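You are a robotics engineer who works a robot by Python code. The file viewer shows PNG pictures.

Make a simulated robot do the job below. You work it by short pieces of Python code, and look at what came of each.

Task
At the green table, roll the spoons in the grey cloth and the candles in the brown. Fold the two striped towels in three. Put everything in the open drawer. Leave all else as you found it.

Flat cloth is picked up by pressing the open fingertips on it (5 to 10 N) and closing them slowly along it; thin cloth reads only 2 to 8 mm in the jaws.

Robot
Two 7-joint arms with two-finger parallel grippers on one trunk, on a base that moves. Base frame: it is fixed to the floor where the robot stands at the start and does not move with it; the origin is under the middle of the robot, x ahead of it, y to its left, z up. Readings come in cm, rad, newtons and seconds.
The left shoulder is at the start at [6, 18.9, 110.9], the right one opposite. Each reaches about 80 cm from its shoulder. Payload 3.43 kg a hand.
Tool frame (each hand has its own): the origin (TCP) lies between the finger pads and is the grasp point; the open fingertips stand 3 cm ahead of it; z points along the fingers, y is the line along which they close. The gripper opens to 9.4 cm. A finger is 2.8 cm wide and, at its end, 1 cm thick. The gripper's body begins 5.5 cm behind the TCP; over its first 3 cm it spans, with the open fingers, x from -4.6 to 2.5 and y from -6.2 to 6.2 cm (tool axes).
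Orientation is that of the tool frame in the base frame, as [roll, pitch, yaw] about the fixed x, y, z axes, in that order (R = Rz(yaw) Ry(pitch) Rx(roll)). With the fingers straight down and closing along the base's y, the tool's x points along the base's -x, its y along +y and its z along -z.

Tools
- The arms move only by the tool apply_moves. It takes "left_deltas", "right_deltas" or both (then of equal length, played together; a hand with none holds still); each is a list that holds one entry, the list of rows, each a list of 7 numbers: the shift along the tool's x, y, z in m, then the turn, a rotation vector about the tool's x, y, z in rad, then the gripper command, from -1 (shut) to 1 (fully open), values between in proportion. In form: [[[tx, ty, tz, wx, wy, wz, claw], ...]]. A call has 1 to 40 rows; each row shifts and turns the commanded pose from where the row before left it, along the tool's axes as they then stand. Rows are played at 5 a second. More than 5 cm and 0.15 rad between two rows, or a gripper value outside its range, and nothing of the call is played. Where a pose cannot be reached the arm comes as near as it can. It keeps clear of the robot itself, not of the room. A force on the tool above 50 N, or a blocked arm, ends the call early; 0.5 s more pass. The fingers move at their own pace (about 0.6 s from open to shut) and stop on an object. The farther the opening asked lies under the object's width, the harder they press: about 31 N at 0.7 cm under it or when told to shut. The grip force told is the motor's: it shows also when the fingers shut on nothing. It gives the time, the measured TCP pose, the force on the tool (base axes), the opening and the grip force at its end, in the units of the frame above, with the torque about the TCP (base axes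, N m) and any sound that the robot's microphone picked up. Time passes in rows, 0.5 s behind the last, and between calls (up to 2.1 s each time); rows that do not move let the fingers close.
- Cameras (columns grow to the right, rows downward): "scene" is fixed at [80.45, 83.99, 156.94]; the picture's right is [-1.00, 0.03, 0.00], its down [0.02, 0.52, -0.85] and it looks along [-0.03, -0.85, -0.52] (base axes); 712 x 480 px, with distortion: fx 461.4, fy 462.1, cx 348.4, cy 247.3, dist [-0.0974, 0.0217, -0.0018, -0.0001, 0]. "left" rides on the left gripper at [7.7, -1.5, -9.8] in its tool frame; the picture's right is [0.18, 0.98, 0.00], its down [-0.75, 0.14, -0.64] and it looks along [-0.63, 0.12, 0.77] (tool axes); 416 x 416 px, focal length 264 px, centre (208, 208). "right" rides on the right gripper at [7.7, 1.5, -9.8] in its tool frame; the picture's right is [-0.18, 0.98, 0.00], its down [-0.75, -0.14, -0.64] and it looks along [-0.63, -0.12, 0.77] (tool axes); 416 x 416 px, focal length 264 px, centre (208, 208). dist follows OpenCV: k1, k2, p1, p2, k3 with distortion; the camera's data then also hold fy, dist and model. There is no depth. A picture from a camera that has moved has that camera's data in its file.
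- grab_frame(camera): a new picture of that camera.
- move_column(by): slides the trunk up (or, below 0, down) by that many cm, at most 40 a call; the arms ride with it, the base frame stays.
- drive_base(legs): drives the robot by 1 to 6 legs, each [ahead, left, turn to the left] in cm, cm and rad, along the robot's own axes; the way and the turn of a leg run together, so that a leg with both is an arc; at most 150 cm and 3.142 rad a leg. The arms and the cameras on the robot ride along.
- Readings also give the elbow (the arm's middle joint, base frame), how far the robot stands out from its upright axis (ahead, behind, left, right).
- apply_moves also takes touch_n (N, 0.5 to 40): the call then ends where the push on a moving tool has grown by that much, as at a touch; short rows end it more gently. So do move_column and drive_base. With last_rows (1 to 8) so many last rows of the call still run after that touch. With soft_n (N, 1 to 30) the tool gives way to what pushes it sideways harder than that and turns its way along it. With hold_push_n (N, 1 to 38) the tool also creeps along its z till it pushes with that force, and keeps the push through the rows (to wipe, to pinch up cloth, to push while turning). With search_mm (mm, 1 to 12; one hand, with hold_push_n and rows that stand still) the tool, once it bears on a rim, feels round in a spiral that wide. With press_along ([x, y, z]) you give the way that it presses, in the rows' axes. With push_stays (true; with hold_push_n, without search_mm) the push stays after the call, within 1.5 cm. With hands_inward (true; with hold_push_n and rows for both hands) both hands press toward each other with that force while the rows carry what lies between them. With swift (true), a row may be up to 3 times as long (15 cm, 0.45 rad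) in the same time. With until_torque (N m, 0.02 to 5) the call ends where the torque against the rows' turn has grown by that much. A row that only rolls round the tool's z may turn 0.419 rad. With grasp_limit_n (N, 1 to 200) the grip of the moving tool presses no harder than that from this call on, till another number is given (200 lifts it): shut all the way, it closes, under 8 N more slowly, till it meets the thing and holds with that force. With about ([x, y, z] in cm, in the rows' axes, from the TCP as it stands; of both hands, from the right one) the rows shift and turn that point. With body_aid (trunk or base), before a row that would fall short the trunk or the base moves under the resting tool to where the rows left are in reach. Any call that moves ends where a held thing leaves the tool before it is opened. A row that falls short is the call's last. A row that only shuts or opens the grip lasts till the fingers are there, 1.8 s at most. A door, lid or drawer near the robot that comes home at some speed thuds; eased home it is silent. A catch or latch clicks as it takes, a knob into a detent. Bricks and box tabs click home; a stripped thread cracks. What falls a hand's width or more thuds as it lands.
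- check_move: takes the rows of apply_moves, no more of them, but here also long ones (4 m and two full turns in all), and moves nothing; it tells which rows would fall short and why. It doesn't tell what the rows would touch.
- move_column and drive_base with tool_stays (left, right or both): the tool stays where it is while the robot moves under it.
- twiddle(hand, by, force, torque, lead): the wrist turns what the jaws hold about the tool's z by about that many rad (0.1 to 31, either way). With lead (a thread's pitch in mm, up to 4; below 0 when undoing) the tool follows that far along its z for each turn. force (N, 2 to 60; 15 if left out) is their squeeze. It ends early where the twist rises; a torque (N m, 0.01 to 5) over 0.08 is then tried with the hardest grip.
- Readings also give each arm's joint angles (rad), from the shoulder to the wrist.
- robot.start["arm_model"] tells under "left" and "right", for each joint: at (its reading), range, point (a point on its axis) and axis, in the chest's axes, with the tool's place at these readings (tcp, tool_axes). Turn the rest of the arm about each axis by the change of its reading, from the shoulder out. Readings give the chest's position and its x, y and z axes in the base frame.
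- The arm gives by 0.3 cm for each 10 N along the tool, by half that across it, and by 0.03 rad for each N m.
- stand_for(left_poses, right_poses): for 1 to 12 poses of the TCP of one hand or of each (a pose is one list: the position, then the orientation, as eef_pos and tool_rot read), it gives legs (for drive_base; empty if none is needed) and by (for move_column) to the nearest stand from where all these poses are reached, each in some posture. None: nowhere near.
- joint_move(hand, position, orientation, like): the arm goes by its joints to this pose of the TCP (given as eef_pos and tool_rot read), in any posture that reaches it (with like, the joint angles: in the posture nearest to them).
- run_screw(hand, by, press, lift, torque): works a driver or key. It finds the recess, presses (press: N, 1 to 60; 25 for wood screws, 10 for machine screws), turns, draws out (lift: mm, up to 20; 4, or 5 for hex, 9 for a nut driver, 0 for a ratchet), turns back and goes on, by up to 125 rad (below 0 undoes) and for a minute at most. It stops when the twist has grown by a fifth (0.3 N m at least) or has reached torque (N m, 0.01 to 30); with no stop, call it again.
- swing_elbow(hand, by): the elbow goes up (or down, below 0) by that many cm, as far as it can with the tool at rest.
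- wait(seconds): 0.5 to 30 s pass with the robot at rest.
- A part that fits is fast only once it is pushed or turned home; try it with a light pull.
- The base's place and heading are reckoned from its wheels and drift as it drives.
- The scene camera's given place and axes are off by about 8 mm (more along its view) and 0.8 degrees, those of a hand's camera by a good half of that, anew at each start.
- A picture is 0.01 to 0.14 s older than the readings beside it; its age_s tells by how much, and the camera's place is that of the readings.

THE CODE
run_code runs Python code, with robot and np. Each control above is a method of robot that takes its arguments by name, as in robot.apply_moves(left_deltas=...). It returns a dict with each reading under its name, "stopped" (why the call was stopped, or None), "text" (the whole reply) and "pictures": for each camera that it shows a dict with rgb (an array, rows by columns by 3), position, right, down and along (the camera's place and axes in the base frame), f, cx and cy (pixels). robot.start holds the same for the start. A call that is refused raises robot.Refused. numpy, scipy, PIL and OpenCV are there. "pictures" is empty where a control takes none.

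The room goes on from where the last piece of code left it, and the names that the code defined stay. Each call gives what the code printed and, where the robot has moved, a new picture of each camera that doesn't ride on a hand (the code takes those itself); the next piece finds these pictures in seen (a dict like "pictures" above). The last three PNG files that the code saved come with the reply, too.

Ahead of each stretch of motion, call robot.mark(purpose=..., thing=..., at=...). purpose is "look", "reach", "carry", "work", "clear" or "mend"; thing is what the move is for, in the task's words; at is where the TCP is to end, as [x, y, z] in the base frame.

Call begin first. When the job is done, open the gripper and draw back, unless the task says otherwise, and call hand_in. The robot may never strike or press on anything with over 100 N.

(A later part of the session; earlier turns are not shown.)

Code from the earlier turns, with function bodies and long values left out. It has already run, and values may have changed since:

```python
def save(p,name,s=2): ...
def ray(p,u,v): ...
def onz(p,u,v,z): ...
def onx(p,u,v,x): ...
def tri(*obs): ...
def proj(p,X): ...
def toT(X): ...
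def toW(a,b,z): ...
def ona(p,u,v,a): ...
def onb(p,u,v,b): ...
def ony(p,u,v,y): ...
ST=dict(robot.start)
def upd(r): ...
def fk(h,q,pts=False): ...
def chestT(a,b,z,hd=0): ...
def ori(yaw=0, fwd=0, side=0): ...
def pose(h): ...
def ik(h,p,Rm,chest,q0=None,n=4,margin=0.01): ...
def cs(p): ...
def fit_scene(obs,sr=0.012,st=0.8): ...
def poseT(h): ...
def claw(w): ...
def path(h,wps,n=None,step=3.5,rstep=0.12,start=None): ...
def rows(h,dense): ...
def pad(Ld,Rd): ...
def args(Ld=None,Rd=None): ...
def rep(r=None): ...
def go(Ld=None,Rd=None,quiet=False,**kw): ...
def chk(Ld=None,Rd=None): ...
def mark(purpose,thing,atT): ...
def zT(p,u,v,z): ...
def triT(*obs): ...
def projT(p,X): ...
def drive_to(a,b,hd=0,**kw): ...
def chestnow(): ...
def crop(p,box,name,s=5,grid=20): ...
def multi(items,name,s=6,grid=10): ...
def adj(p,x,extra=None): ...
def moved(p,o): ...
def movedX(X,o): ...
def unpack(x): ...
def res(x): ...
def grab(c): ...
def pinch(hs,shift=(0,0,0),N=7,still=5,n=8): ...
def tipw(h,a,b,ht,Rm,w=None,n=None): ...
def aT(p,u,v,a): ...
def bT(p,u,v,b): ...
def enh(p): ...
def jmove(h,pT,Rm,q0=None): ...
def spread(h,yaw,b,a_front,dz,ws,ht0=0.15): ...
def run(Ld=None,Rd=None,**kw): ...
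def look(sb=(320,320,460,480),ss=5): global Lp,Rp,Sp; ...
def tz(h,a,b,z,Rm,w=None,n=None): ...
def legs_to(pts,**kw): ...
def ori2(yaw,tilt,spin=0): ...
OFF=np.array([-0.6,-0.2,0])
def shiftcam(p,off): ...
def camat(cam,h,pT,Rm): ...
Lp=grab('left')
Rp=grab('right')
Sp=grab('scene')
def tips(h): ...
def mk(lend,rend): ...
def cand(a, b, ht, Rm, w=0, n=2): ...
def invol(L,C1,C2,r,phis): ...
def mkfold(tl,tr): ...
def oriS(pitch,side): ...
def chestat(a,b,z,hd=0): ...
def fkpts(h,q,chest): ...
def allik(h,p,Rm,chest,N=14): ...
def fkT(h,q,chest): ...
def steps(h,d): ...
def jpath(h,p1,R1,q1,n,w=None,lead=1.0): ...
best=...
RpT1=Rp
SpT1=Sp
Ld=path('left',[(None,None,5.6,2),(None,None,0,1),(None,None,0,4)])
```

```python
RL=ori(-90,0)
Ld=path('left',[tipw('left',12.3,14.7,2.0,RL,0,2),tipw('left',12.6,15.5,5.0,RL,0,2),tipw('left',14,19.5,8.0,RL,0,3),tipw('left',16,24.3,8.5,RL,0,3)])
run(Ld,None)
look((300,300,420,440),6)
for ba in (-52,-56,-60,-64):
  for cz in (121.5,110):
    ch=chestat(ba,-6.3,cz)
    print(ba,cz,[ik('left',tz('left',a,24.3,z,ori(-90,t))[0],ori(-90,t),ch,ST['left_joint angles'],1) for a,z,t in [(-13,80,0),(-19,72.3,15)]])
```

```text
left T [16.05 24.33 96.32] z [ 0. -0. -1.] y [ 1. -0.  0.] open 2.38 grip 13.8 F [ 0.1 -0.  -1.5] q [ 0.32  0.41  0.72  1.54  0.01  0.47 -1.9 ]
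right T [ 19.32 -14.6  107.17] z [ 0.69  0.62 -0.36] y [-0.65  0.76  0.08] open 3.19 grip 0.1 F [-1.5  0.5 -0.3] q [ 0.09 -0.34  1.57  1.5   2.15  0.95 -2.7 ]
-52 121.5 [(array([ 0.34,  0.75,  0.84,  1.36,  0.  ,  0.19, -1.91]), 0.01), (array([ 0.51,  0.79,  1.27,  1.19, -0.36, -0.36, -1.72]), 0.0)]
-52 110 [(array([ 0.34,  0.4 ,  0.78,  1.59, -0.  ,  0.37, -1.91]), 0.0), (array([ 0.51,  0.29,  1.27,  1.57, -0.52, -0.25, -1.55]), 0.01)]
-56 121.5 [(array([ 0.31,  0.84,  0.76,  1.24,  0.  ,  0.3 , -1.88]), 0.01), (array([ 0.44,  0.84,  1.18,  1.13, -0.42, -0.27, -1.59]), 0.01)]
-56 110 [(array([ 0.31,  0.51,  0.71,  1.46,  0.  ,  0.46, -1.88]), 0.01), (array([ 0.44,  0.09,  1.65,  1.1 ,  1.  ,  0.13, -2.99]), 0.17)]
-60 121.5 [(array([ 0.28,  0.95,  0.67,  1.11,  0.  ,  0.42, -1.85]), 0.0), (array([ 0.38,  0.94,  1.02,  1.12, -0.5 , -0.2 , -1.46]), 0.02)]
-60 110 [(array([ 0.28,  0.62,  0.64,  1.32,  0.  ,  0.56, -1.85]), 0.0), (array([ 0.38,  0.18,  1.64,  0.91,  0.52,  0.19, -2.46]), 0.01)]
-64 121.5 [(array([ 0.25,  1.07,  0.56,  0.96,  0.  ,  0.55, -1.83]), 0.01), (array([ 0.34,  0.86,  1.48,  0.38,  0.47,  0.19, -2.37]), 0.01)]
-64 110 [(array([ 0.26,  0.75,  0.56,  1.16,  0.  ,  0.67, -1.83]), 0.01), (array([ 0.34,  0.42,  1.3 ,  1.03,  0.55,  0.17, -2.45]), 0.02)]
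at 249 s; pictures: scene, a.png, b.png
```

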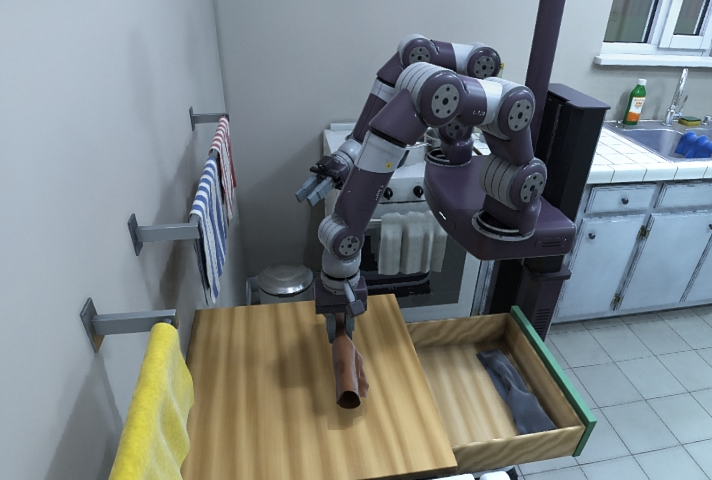

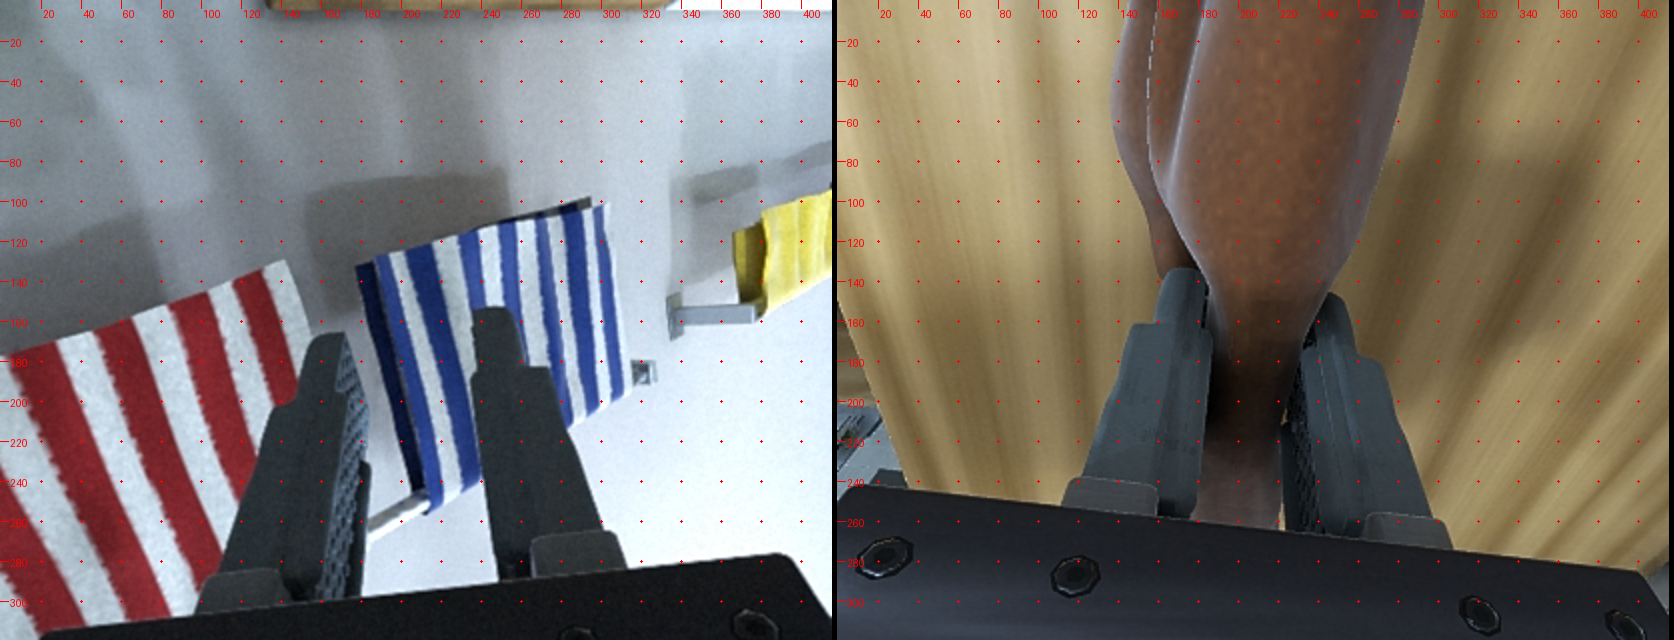

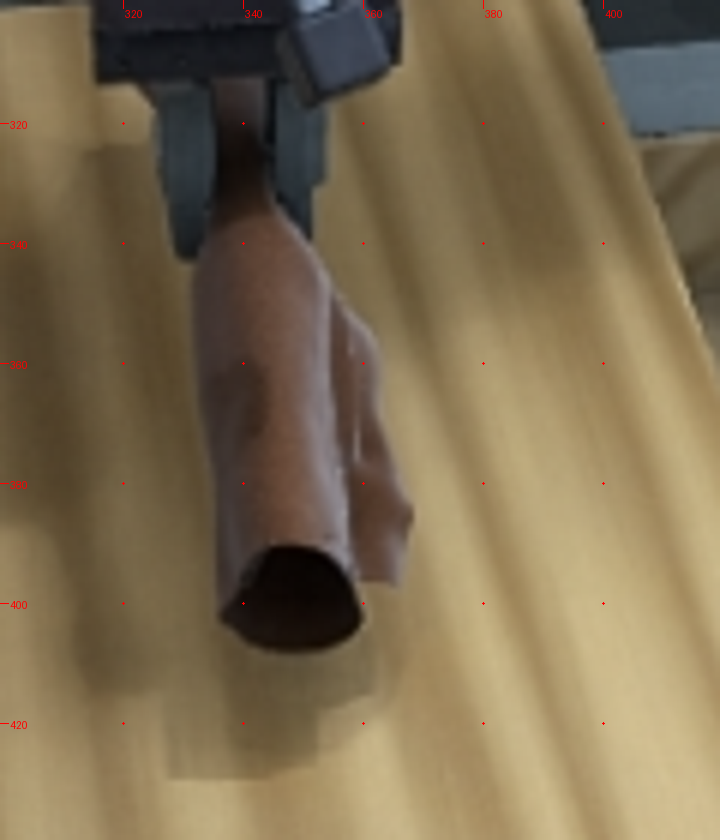

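```python
S2=shiftcam(Sp,OFF)
for uv in [(348,408),(348,390),(336,402),(359.5,401),(368,385),(366,396)]: print(uv,bT(S2,*uv,38.3))
print(tips('left'))
print(projT(S2,tips('left')+[1.7,1.4,0]))
multi([(Lp,(0,0,416,416),2),(Sp,(300,290,400,430),6)],'a.png',3,20)
```

```text
(348, 408) [15.9 38.3 89.3]
(348, 390) [16.  38.3 94.1]
(336, 402) [18.1 38.3 91.2]
(359.5, 401) [13.9 38.3 90.9]
(368, 385) [12.5 38.3 94.9]
(366, 396) [12.7 38.3 92.1]
[16.05588232 24.32648372 93.3200098 ]
[331.16825606 344.25165025]
at 249 s; pictures: a.png
```

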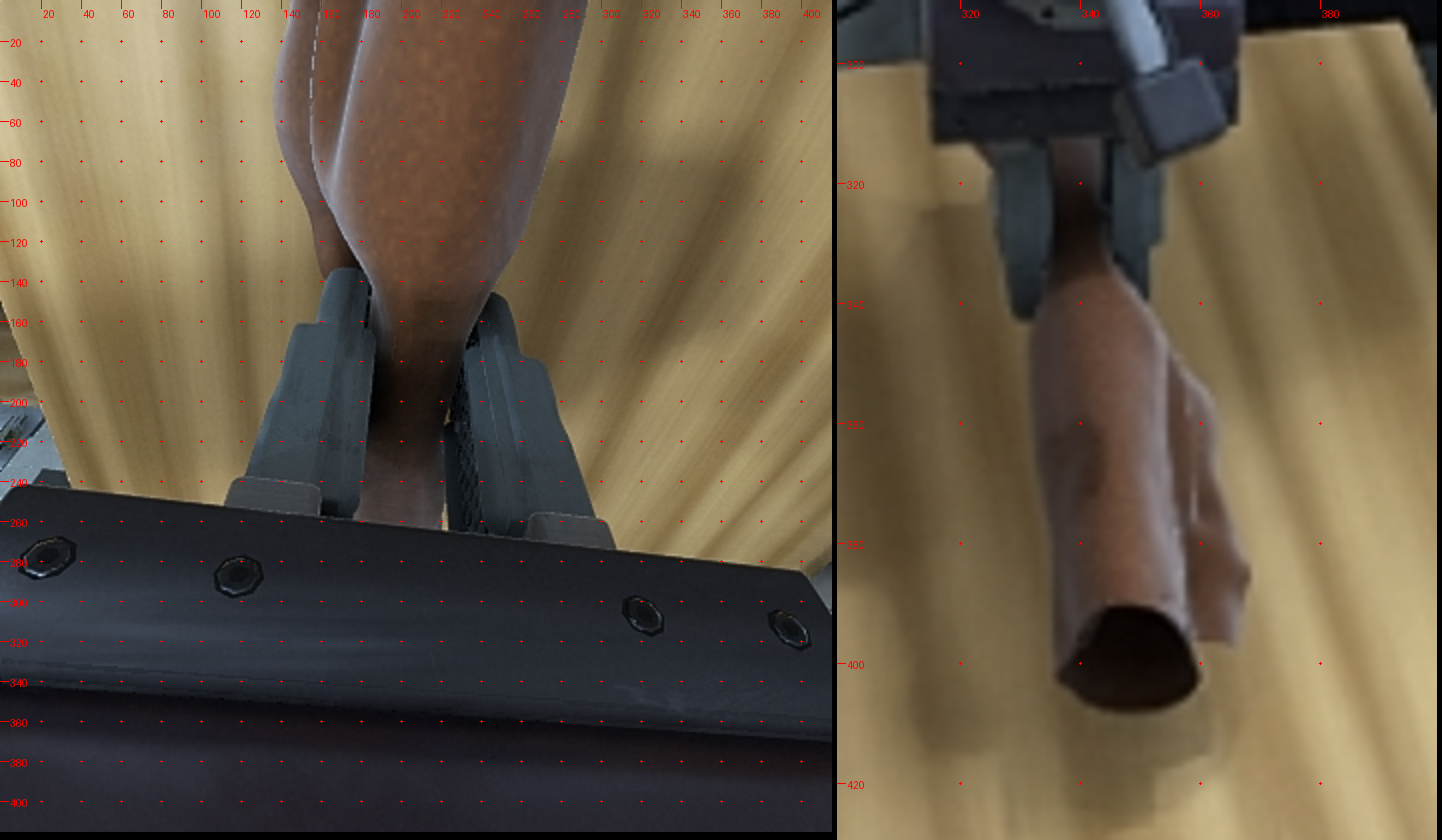

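```python
mark('carry','candles rolled in the brown cloth',(-13,24.3,96))
drive_to(-55,-6.3,0)
rep()
look((420,290,580,470),5)
```

```text
leg [-29.33  -0.09   0.  ]
base T [-55.5  -6.7   0. ] 0.4 None
left T [-13.53  24.24  96.23] z [ 0. -0. -1.] y [1. 0. 0.] open 2.38 grip 13.7 F [ 0.3  0.2 -1.6] q [ 0.32  0.42  0.72  1.54  0.01  0.47 -1.9 ]
right T [-10.12 -14.69 107.13] z [ 0.69  0.63 -0.36] y [-0.65  0.76  0.08] open 3.19 grip 0.0 F [-1.2  0.8  0.1] q [ 0.09 -0.33  1.57  1.5   2.15  0.95 -2.7 ]
at 260 s; pictures: scene, a.png, b.png
```

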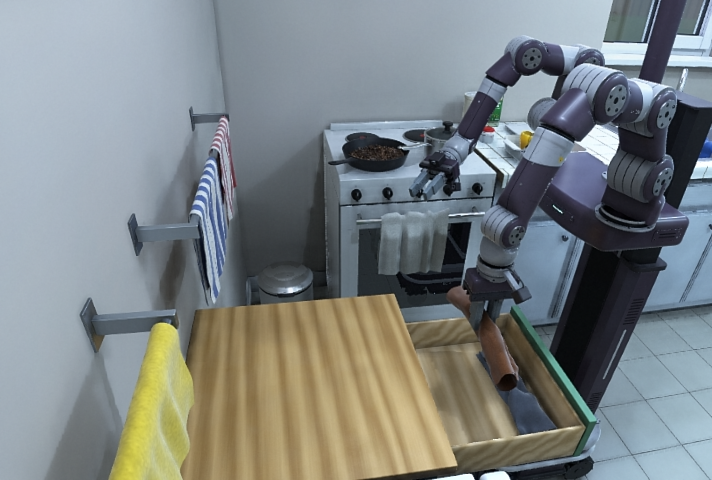

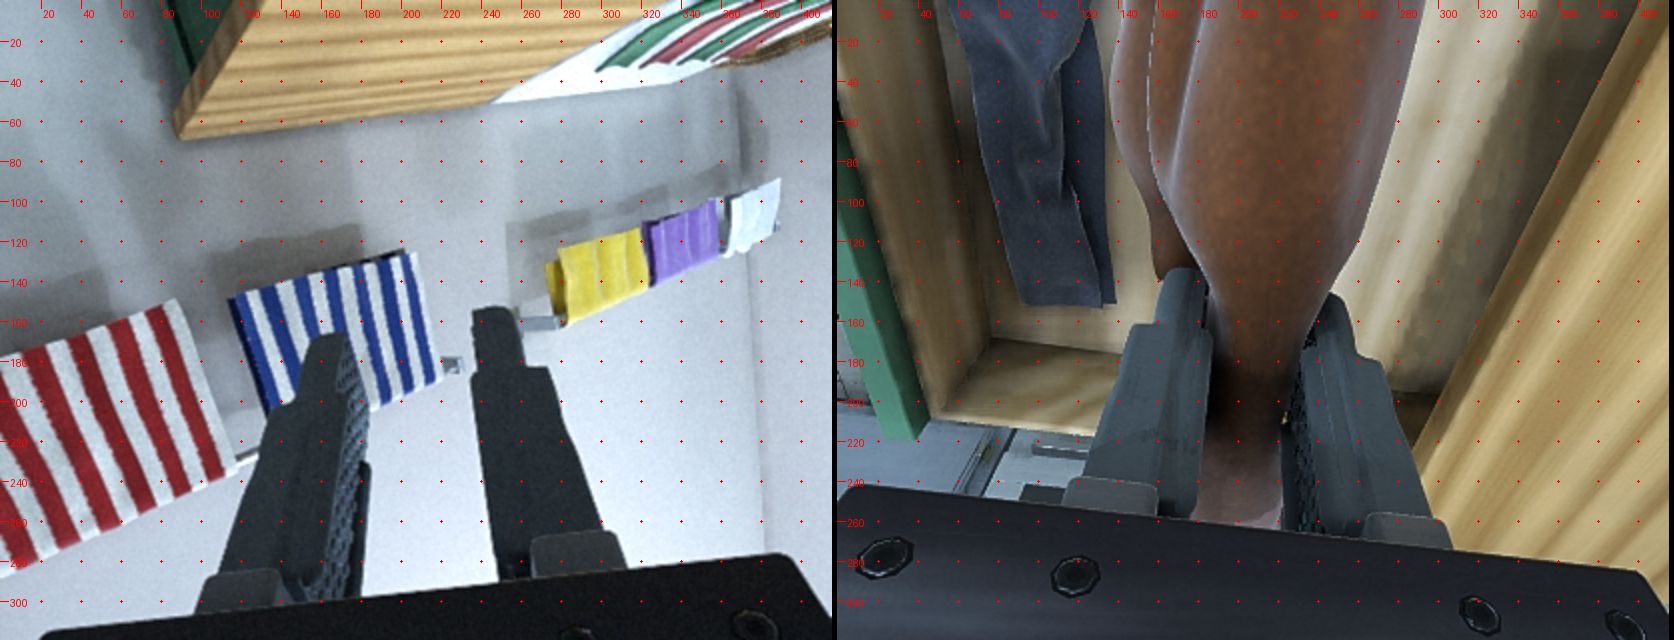

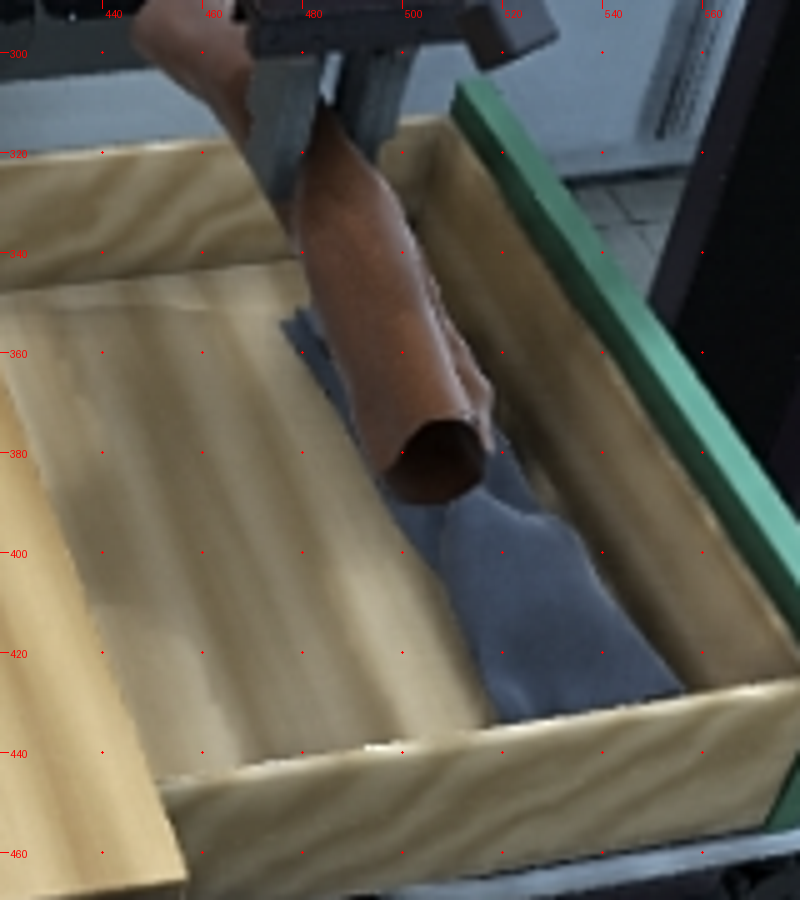

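```python
RpT2=Rp
S3=shiftcam(Sp,(-0.6,-0.2,0))
Sa=shiftcam(S2,(-29.58,-0.09,-0.09))
print('left end bottom',triT((Sa,348,408),(S3,504,390.5)),'top',triT((Sa,348,390),(S3,508,373.5)))
print('right end',[bT(S3,447,298,b) for b in (9,10,11)],[bT(S3,460,288,b) for b in (10,)])
print('tip proj',projT(S3,tips('left')+[1.7,1.4,0]))
print('drawer corner L',zT(Lp,76,168,71.6),'scene',zT(S3,504.5,339.5,71.6),'top',zT(Lp,46,207,80.5),zT(S3,508,312.5,80.5))
print('grey L',zT(Lp,139,151,71.9),zT(Lp,92,151,71.9),zT(Lp,133,70,71.9),zT(Lp,128,5,72),'scene',zT(S3,475.5,353.5,71.9))
print('table edge',zT(Lp,290,235,84.85),zT(Lp,402,20,84.85))
print('left wall top',zT(S3,585,426,80.5),zT(S3,452,446,80.5))
```

```text
left end bottom (array([-13.6 ,  38.58,  89.83]), [0.11, 0.11]) top (array([-13.61,  38.22,  94.11]), [0.05, 0.05])
right end [array([-11.6,   9. ,  89.4]), array([-11.2,  10. ,  90.2]), array([-10.7,  11. ,  91. ])] [array([-14. ,  10. ,  92.9])]
tip proj [474.58408108 332.37979464]
drawer corner L [-30.34   6.96  71.6 ] scene [-30.98   6.65  71.6 ] top [-30.75   6.75  80.5 ] [-30.4    5.92  80.5 ]
grey L [-21.04  11.73  71.9 ] [-27.6   10.52  71.9 ] [-21.91  22.21  71.9 ] [-22.4   28.23  72.  ] scene [-21.02  11.02  71.9 ]
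table edge [-1.57 11.59 84.85] [-2.1  31.91 84.85]
left wall top [-31.57  42.13  80.5 ] [-3.49 42.57 80.5 ]
at 260 s; pictures: none, as the robot has not moved
```

```python
RL=ori(-90,0)
mark('carry','candles rolled in the brown cloth',(-19.5,24.3,76.3))
Ld=path('left',[tz('left',-13.7,24.3,91,RL,0,1),tz('left',-14.6,24.3,79.5,RL,0,5),tz('left',-15.2,24.3,76.8,RL,0,2),tz('left',-16.2,24.3,75.2,RL,0,2)])
r=run(Ld,None)
look((420,290,580,470),5)
```

```text
left T [-16.26  24.3   78.3 ] z [ 0. -0. -1.] y [1. 0. 0.] open 2.38 grip 14.2 F [0.5 0.1 0.1] q [ 0.34  0.9   0.83  1.26  0.02  0.15 -1.94]
right T [-10.19 -14.66 107.16] z [ 0.69  0.63 -0.36] y [-0.65  0.76  0.08] open 3.19 grip 0.1 F [-1.7  0.7 -0.1] q [ 0.09 -0.34  1.57  1.5   2.15  0.95 -2.7 ]
at 265 s; pictures: scene, a.png, b.png
```

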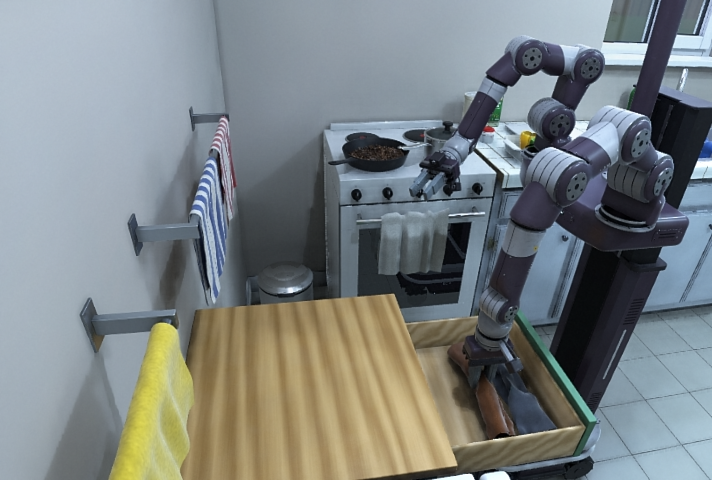

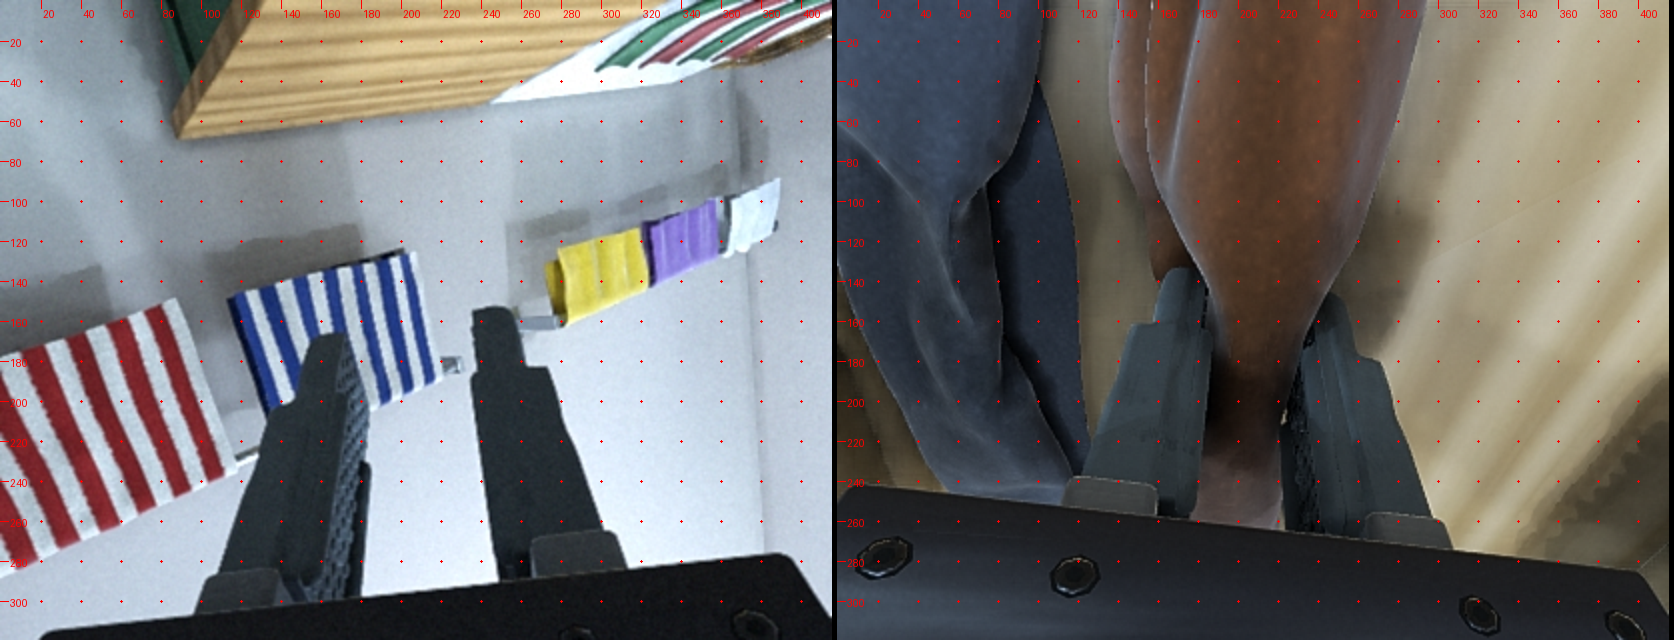

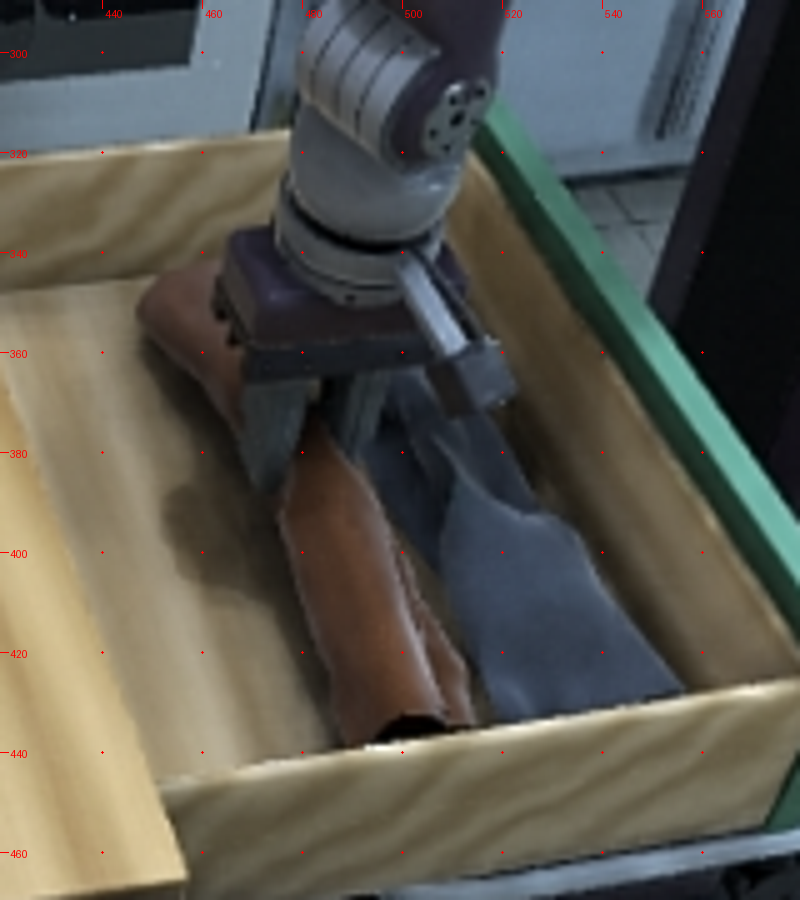

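```python
Ld=path('left',[tz('left',-17.0,24.3,74.5,RL,0,2),tz('left',-18.4,24.3,73.8,RL,0,3),tz('left',-19.9,24.3,73.1,RL,0,3)])
r=run(Ld,None,touch_n=3)
look((420,290,580,470),5)
```

```text
STOPPED stopped in row 2 (left hand): the force on the tool changed by as much as was asked; the commanded pose now lies on the row's line, as far along as the tool got
left T [-16.26  24.3   78.22] z [ 0. -0. -1.] y [1. 0. 0.] open 2.38 grip 13.5 F [0.4 0.1 0.4] q [ 0.35  0.91  0.83  1.26  0.02  0.15 -1.94]
right T [-10.17 -14.67 107.15] z [ 0.69  0.63 -0.36] y [-0.65  0.76  0.08] open 3.19 grip 0.0 F [-1.6  0.7 -0.3] q [ 0.09 -0.34  1.57  1.5   2.15  0.95 -2.7 ]
at 269 s; pictures: scene, a.png, b.png
```

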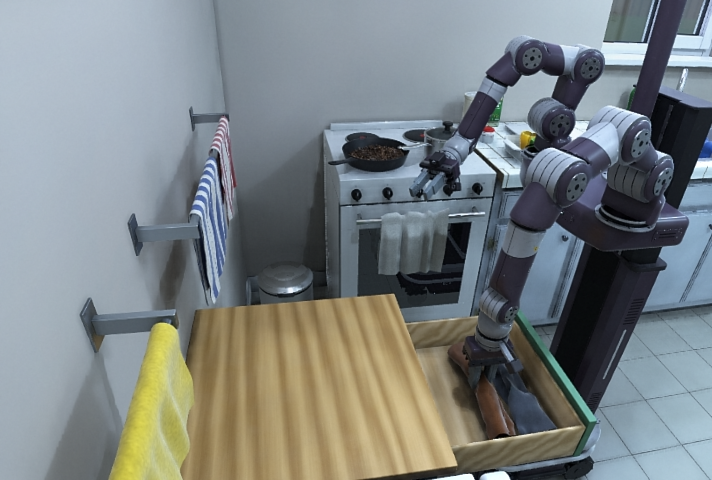

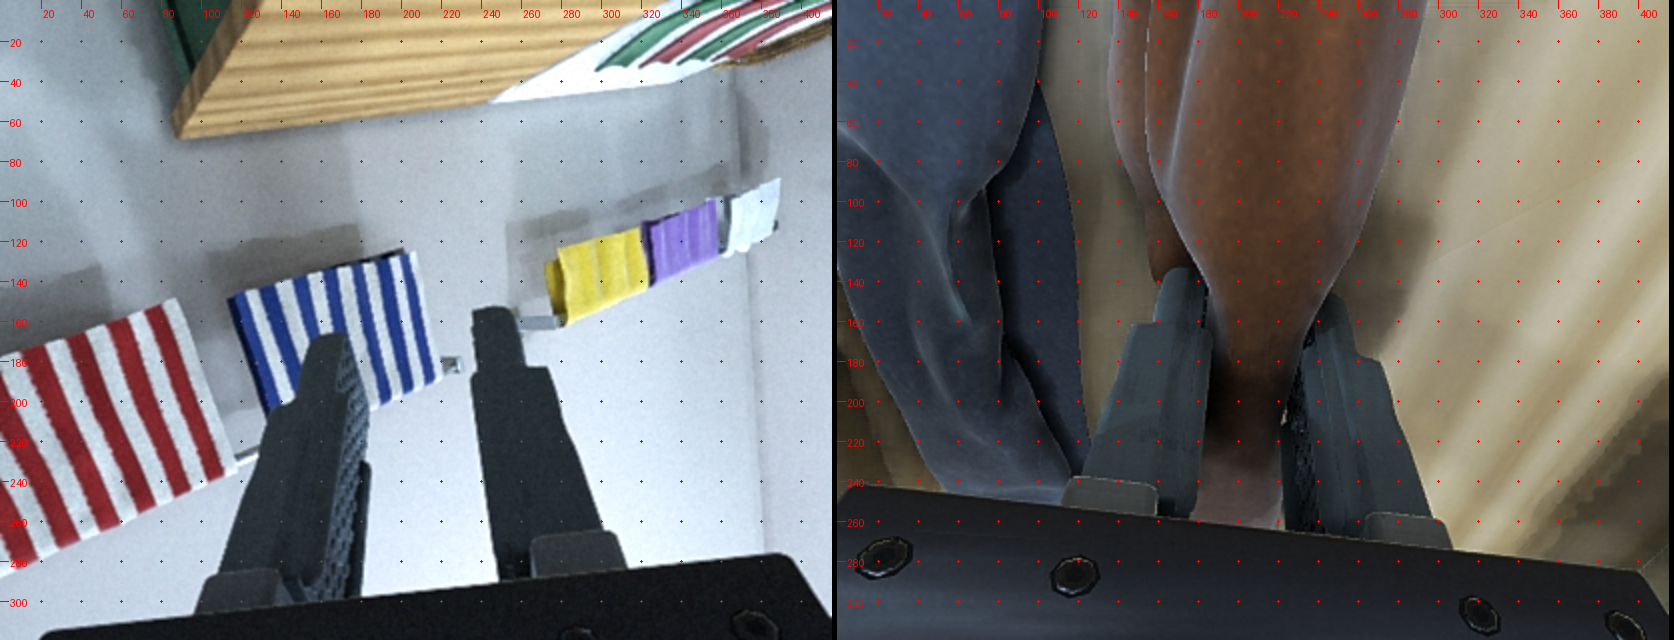

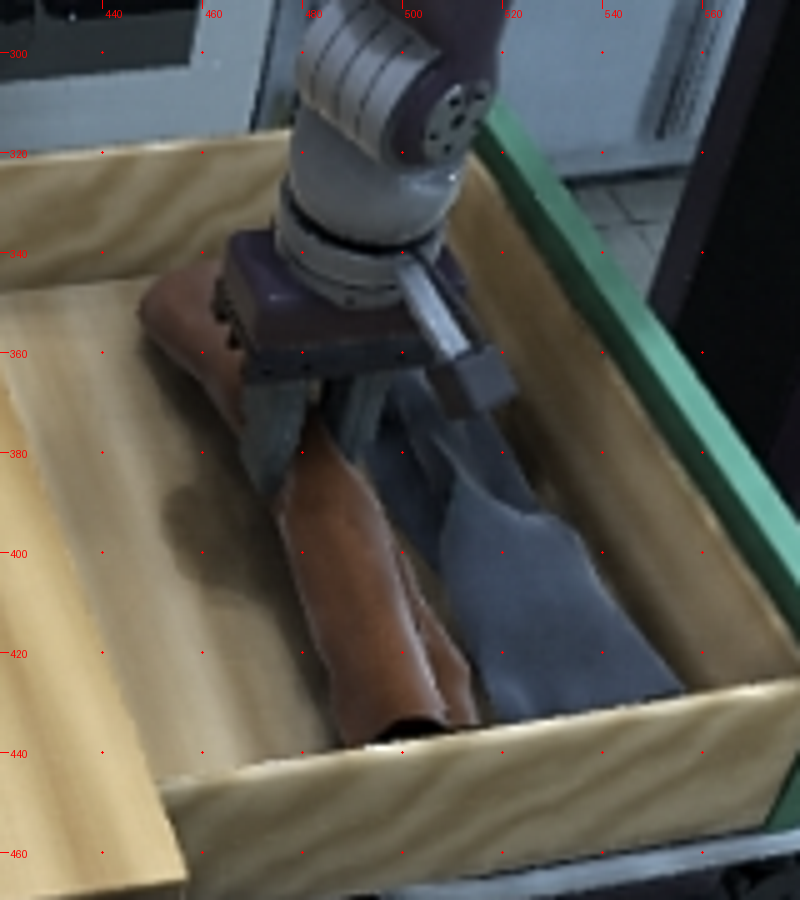

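```python
mark('clear','candles rolled in the brown cloth',(-19.2,24.3,78.3))
Ld=path('left',[tz('left',-17.9,24.3,75.2,RL,0,3),tz('left',-18.0,24.3,75.2,RL,2.6,1),tz('left',-19.3,24.3,75.2,RL,5.6,5),tz('left',-19.3,24.3,75.3,RL,6.2,2)])
r=run(Ld,None)
look((420,290,580,470),5)
```

```text
left T [-19.33  24.31  78.26] z [-0.01  0.   -1.  ] y [ 1.   -0.01 -0.01] open 6.22 grip 0.1 F [0.1 0.1 0.2] q [ 0.37  0.86  0.88  1.34 -0.06  0.08 -1.9 ]
right T [-10.19 -14.66 107.16] z [ 0.69  0.63 -0.36] y [-0.65  0.76  0.08] open 3.19 grip 0.0 F [-1.6  0.8 -0.2] q [ 0.09 -0.34  1.57  1.5   2.15  0.95 -2.7 ]
at 271 s; pictures: scene, a.png, b.png
```

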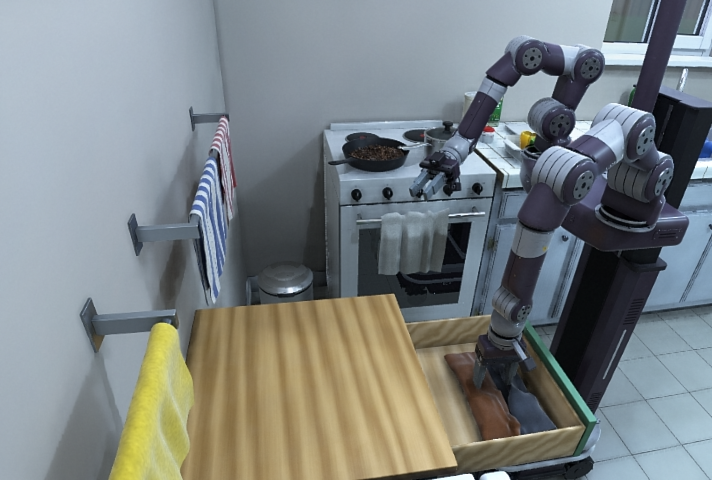

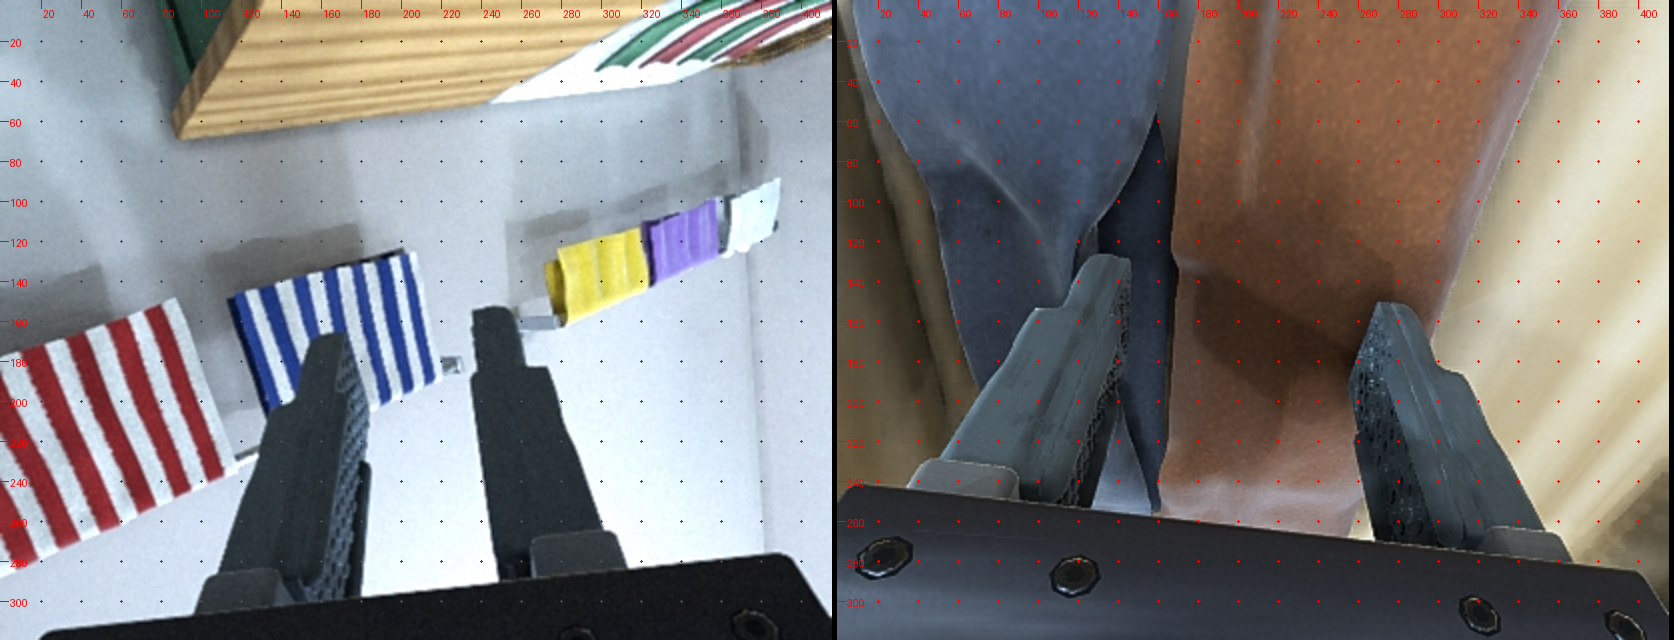

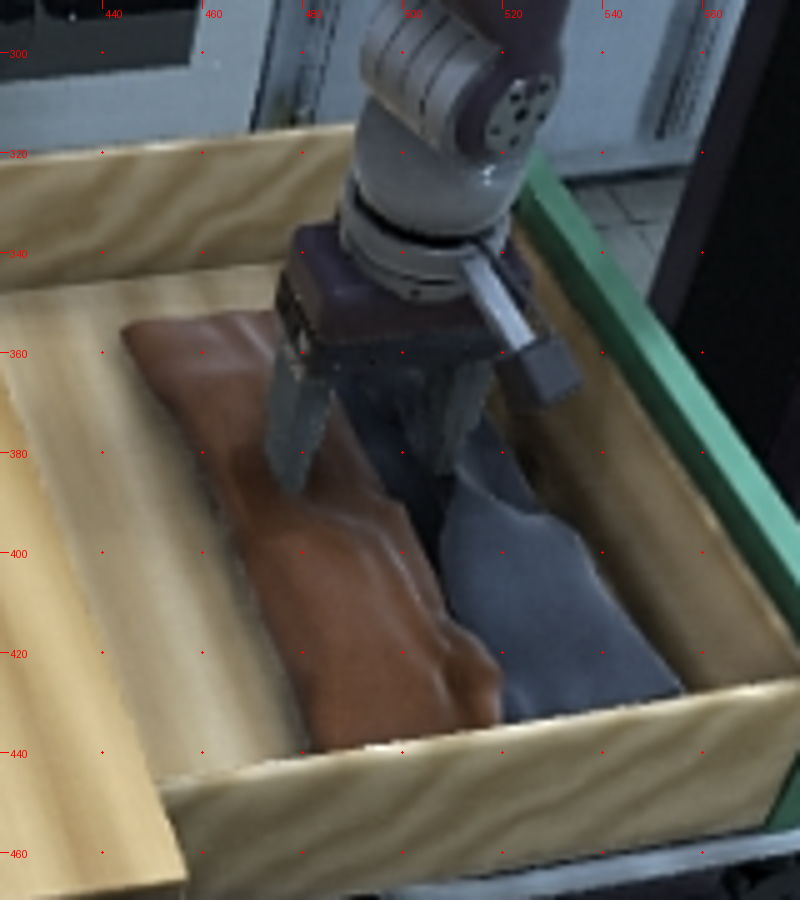

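```python
S3=shiftcam(Sp,(-0.6,-0.2,0))
print('far side L',zT(Lp,360,3,73),zT(Lp,315,110,73),zT(Lp,257,262,73),' near L',zT(Lp,177,3,72),zT(Lp,166,130,72),zT(Lp,161,248,72),'tube near',zT(Lp,210,40,73.3))
print('far side S',zT(S3,444,356,72.8),zT(S3,468,396,72.8),zT(S3,482,438,72.5))
multi([(RpT1,(120,80,340,280),4),(RpT2,(0,100,260,300),3.4)],'a.png',3,20)
multi([(SpT1,(190,170,245,315),7),(Lp,(100,150,330,300),4)],'b.png',3,10)
```

```text
far side L [-13.87  32.01  73.  ] [-13.79  27.23  73.  ] [-13.04  13.74  73.  ]  near L [-21.93  30.53  72.  ] [-21.98  24.13  72.  ] [-21.6   12.91  72.  ] tube near [-20.16  29.51  73.3 ]
far side S [-12.17  11.71  72.8 ] [-13.96  25.06  72.8 ] [-13.29  36.3   72.5 ]
at 271 s; pictures: a.png, b.png
```

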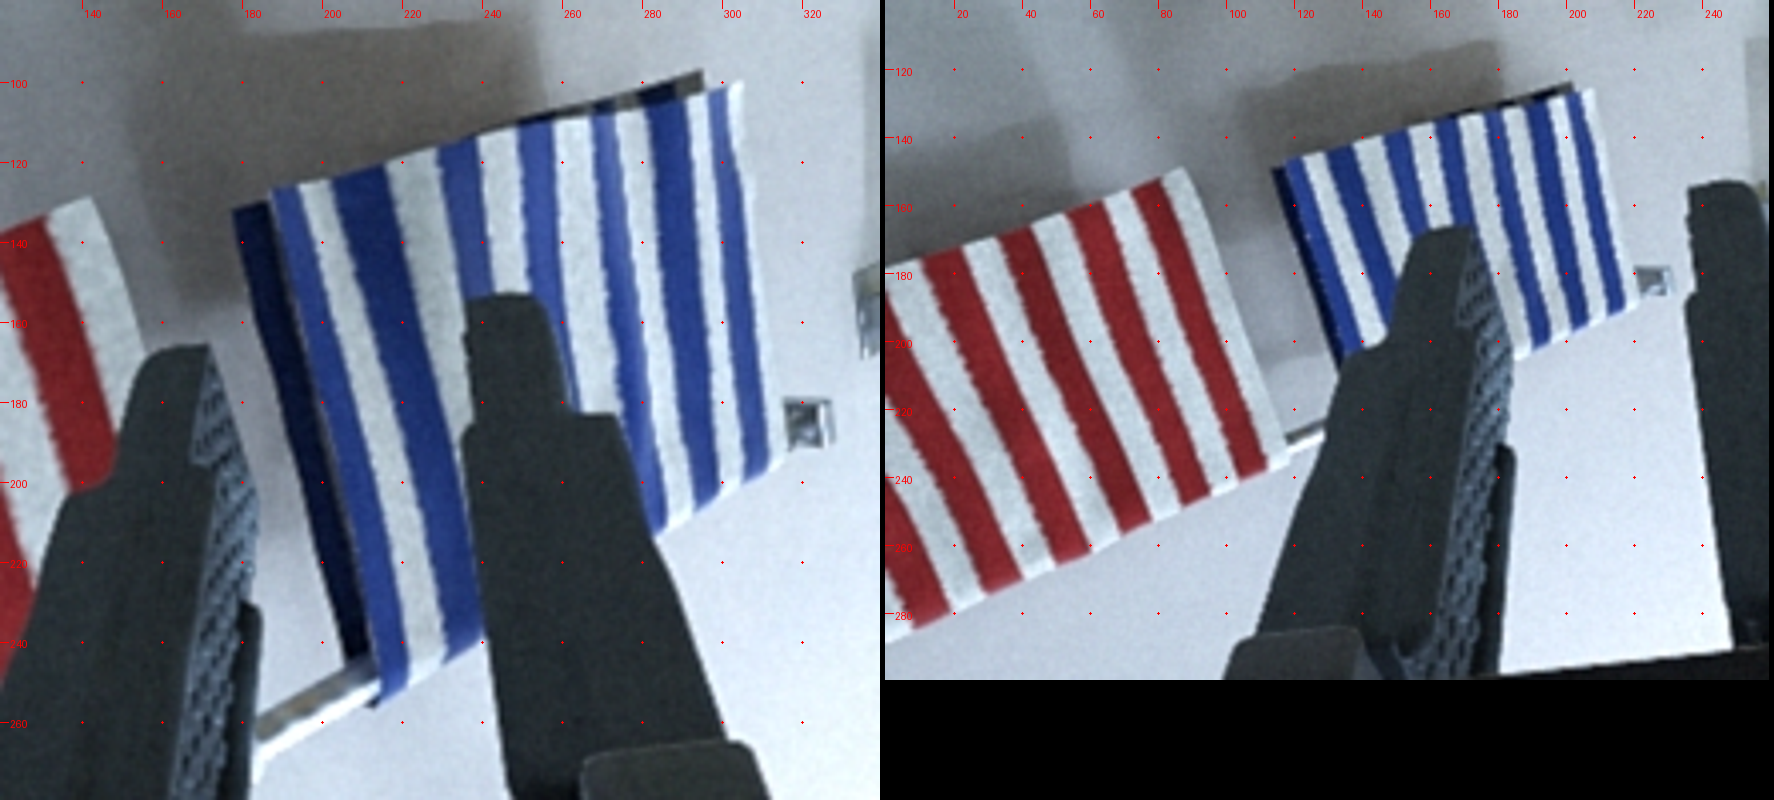

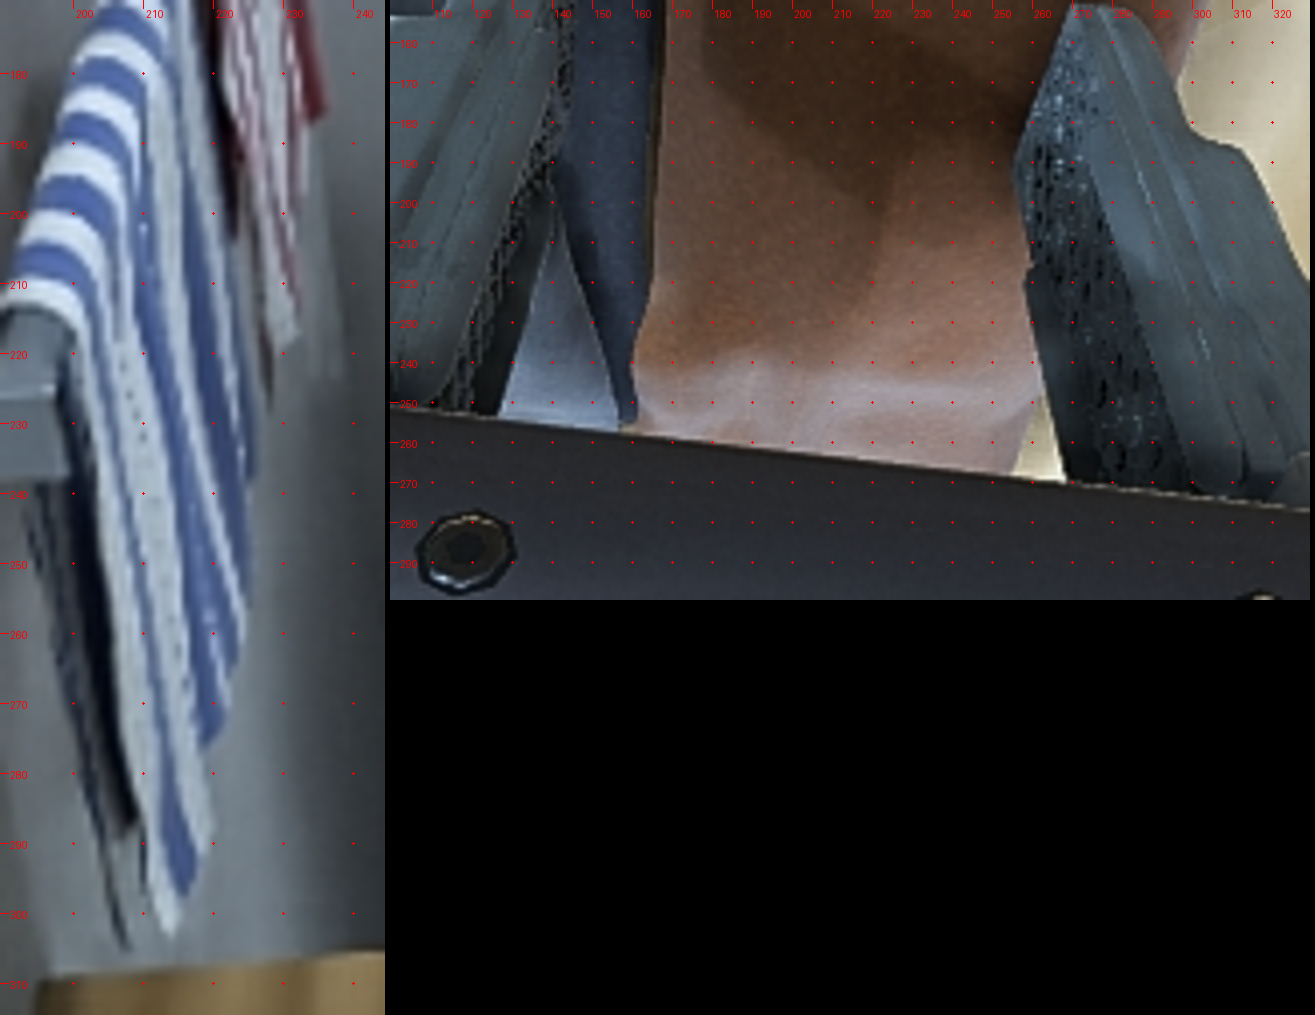

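```python
SR=shiftcam(SpT1,(0.4,-0.2,0))
print('blue FL',triT((RpT1,305,99.8),(SR,213.5,303.5)),triT((RpT1,305,99.8),(RpT2,207.5,125.3)))
print('blue BL',triT((RpT1,295,97),(SR,207.7,305.5)),triT((RpT1,295,97),(RpT2,201.8,123.7)))
print('blue FR',triT((RpT1,187,126.5),(SR,226,238)),triT((RpT1,187,126.5),(RpT2,117.5,146.3)))
print('blue BR',triT((RpT1,177.5,132),(RpT2,113.2,149.3)))
print('blue topR',triT((RpT1,213.5,256.5),(SR,211,156.5)),'topL',triT((RpT1,316,194),(SR,195,213)))
print('red FL',triT((RpT1,142,128.5),(SR,231,218.5)),triT((RpT1,142,128.5),(RpT2,87.5,149)))
print('red topL',triT((RpT2,118,235),(SR,214,148.5)))
print('red FR',[aT(SR,236,186,a) for a in (38.5,39,39.5,40)],'red BL',[bT(SR,228,228,b) for b in (-4,-5,-6)])
print('red topR',[zT(SR,223.5,115.5,z) for z in (121.5,122)])
```

```text
blue FL (array([ 40.1 ,  23.87, 103.47]), [0.33, 0.33]) (array([ 39.03,  22.72, 103.15]), [0.09, 0.09])
blue BL (array([ 41.44,  23.08, 102.52]), [0.27, 0.27]) (array([ 40.47,  22.07, 102.32]), [0.03, 0.03])
blue FR (array([ 40.51,  -1.33, 102.88]), [0.2, 0.2]) (array([ 39.1 ,  -2.09, 102.64]), [0.08, 0.08])
blue BR (array([ 40.7 ,  -2.72, 103.01]), [0.07, 0.07])
blue topR (array([ 41.43,  -2.  , 122.5 ]), [0.11, 0.11]) topL (array([ 40.54,  24.19, 121.97]), [0.6, 0.6])
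red FL (array([ 39.71,  -8.46, 102.91]), [1.35, 1.35]) (array([ 38.42,  -8.32, 101.7 ]), [0.07, 0.07])
red topL (array([ 41.64,  -8.13, 122.02]), [0.2, 0.2])
red FR [array([ 38.5, -13.9, 110.5]), array([ 39. , -17.7, 108.8]), array([ 39.5, -21.4, 107.2]), array([ 40. , -25.2, 105.5])] red BL [array([ 40.2,  -4. , 104.2]), array([ 40.4,  -5. , 103.7]), array([ 40.6,  -6. , 103.2])]
red topR [array([ 42.84, -37.75, 121.5 ]), array([ 42.58, -35.9 , 122.  ])]
at 271 s; pictures: none, as the robot has not moved
```

```python
mark('work','candles rolled in the brown cloth',(-15.7,24.3,75.3))
Ld=path('left',[tz('left',-17.5,24.3,76.3,RL,3,1),tz('left',-12.5,24.3,76.3,RL,0.3,2),tz('left',-11.2,24.3,75,RL,0.3,1),tz('left',-11.2,24.3,72.35,RL,0.3,3),tz('left',-15.8,24.3,72.35,RL,0.3,6)])
r=run(Ld,None,grasp_limit_n=200)
look((420,290,580,470),5)
```

```text
left T [-15.79  24.29  75.4 ] z [ 0.  0. -1.] y [1. 0. 0.] open 0.22 grip 0.1 F [ 1.6 -0.1  1.1] q [ 0.34  1.03  0.79  1.18  0.01  0.14 -1.92]
right T [-10.2  -14.68 107.16] z [ 0.69  0.63 -0.36] y [-0.65  0.76  0.08] open 3.19 grip 0.1 F [-1.6  0.8 -0.3] q [ 0.09 -0.34  1.57  1.5   2.15  0.95 -2.7 ]
at 274 s; pictures: scene, a.png, b.png
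```

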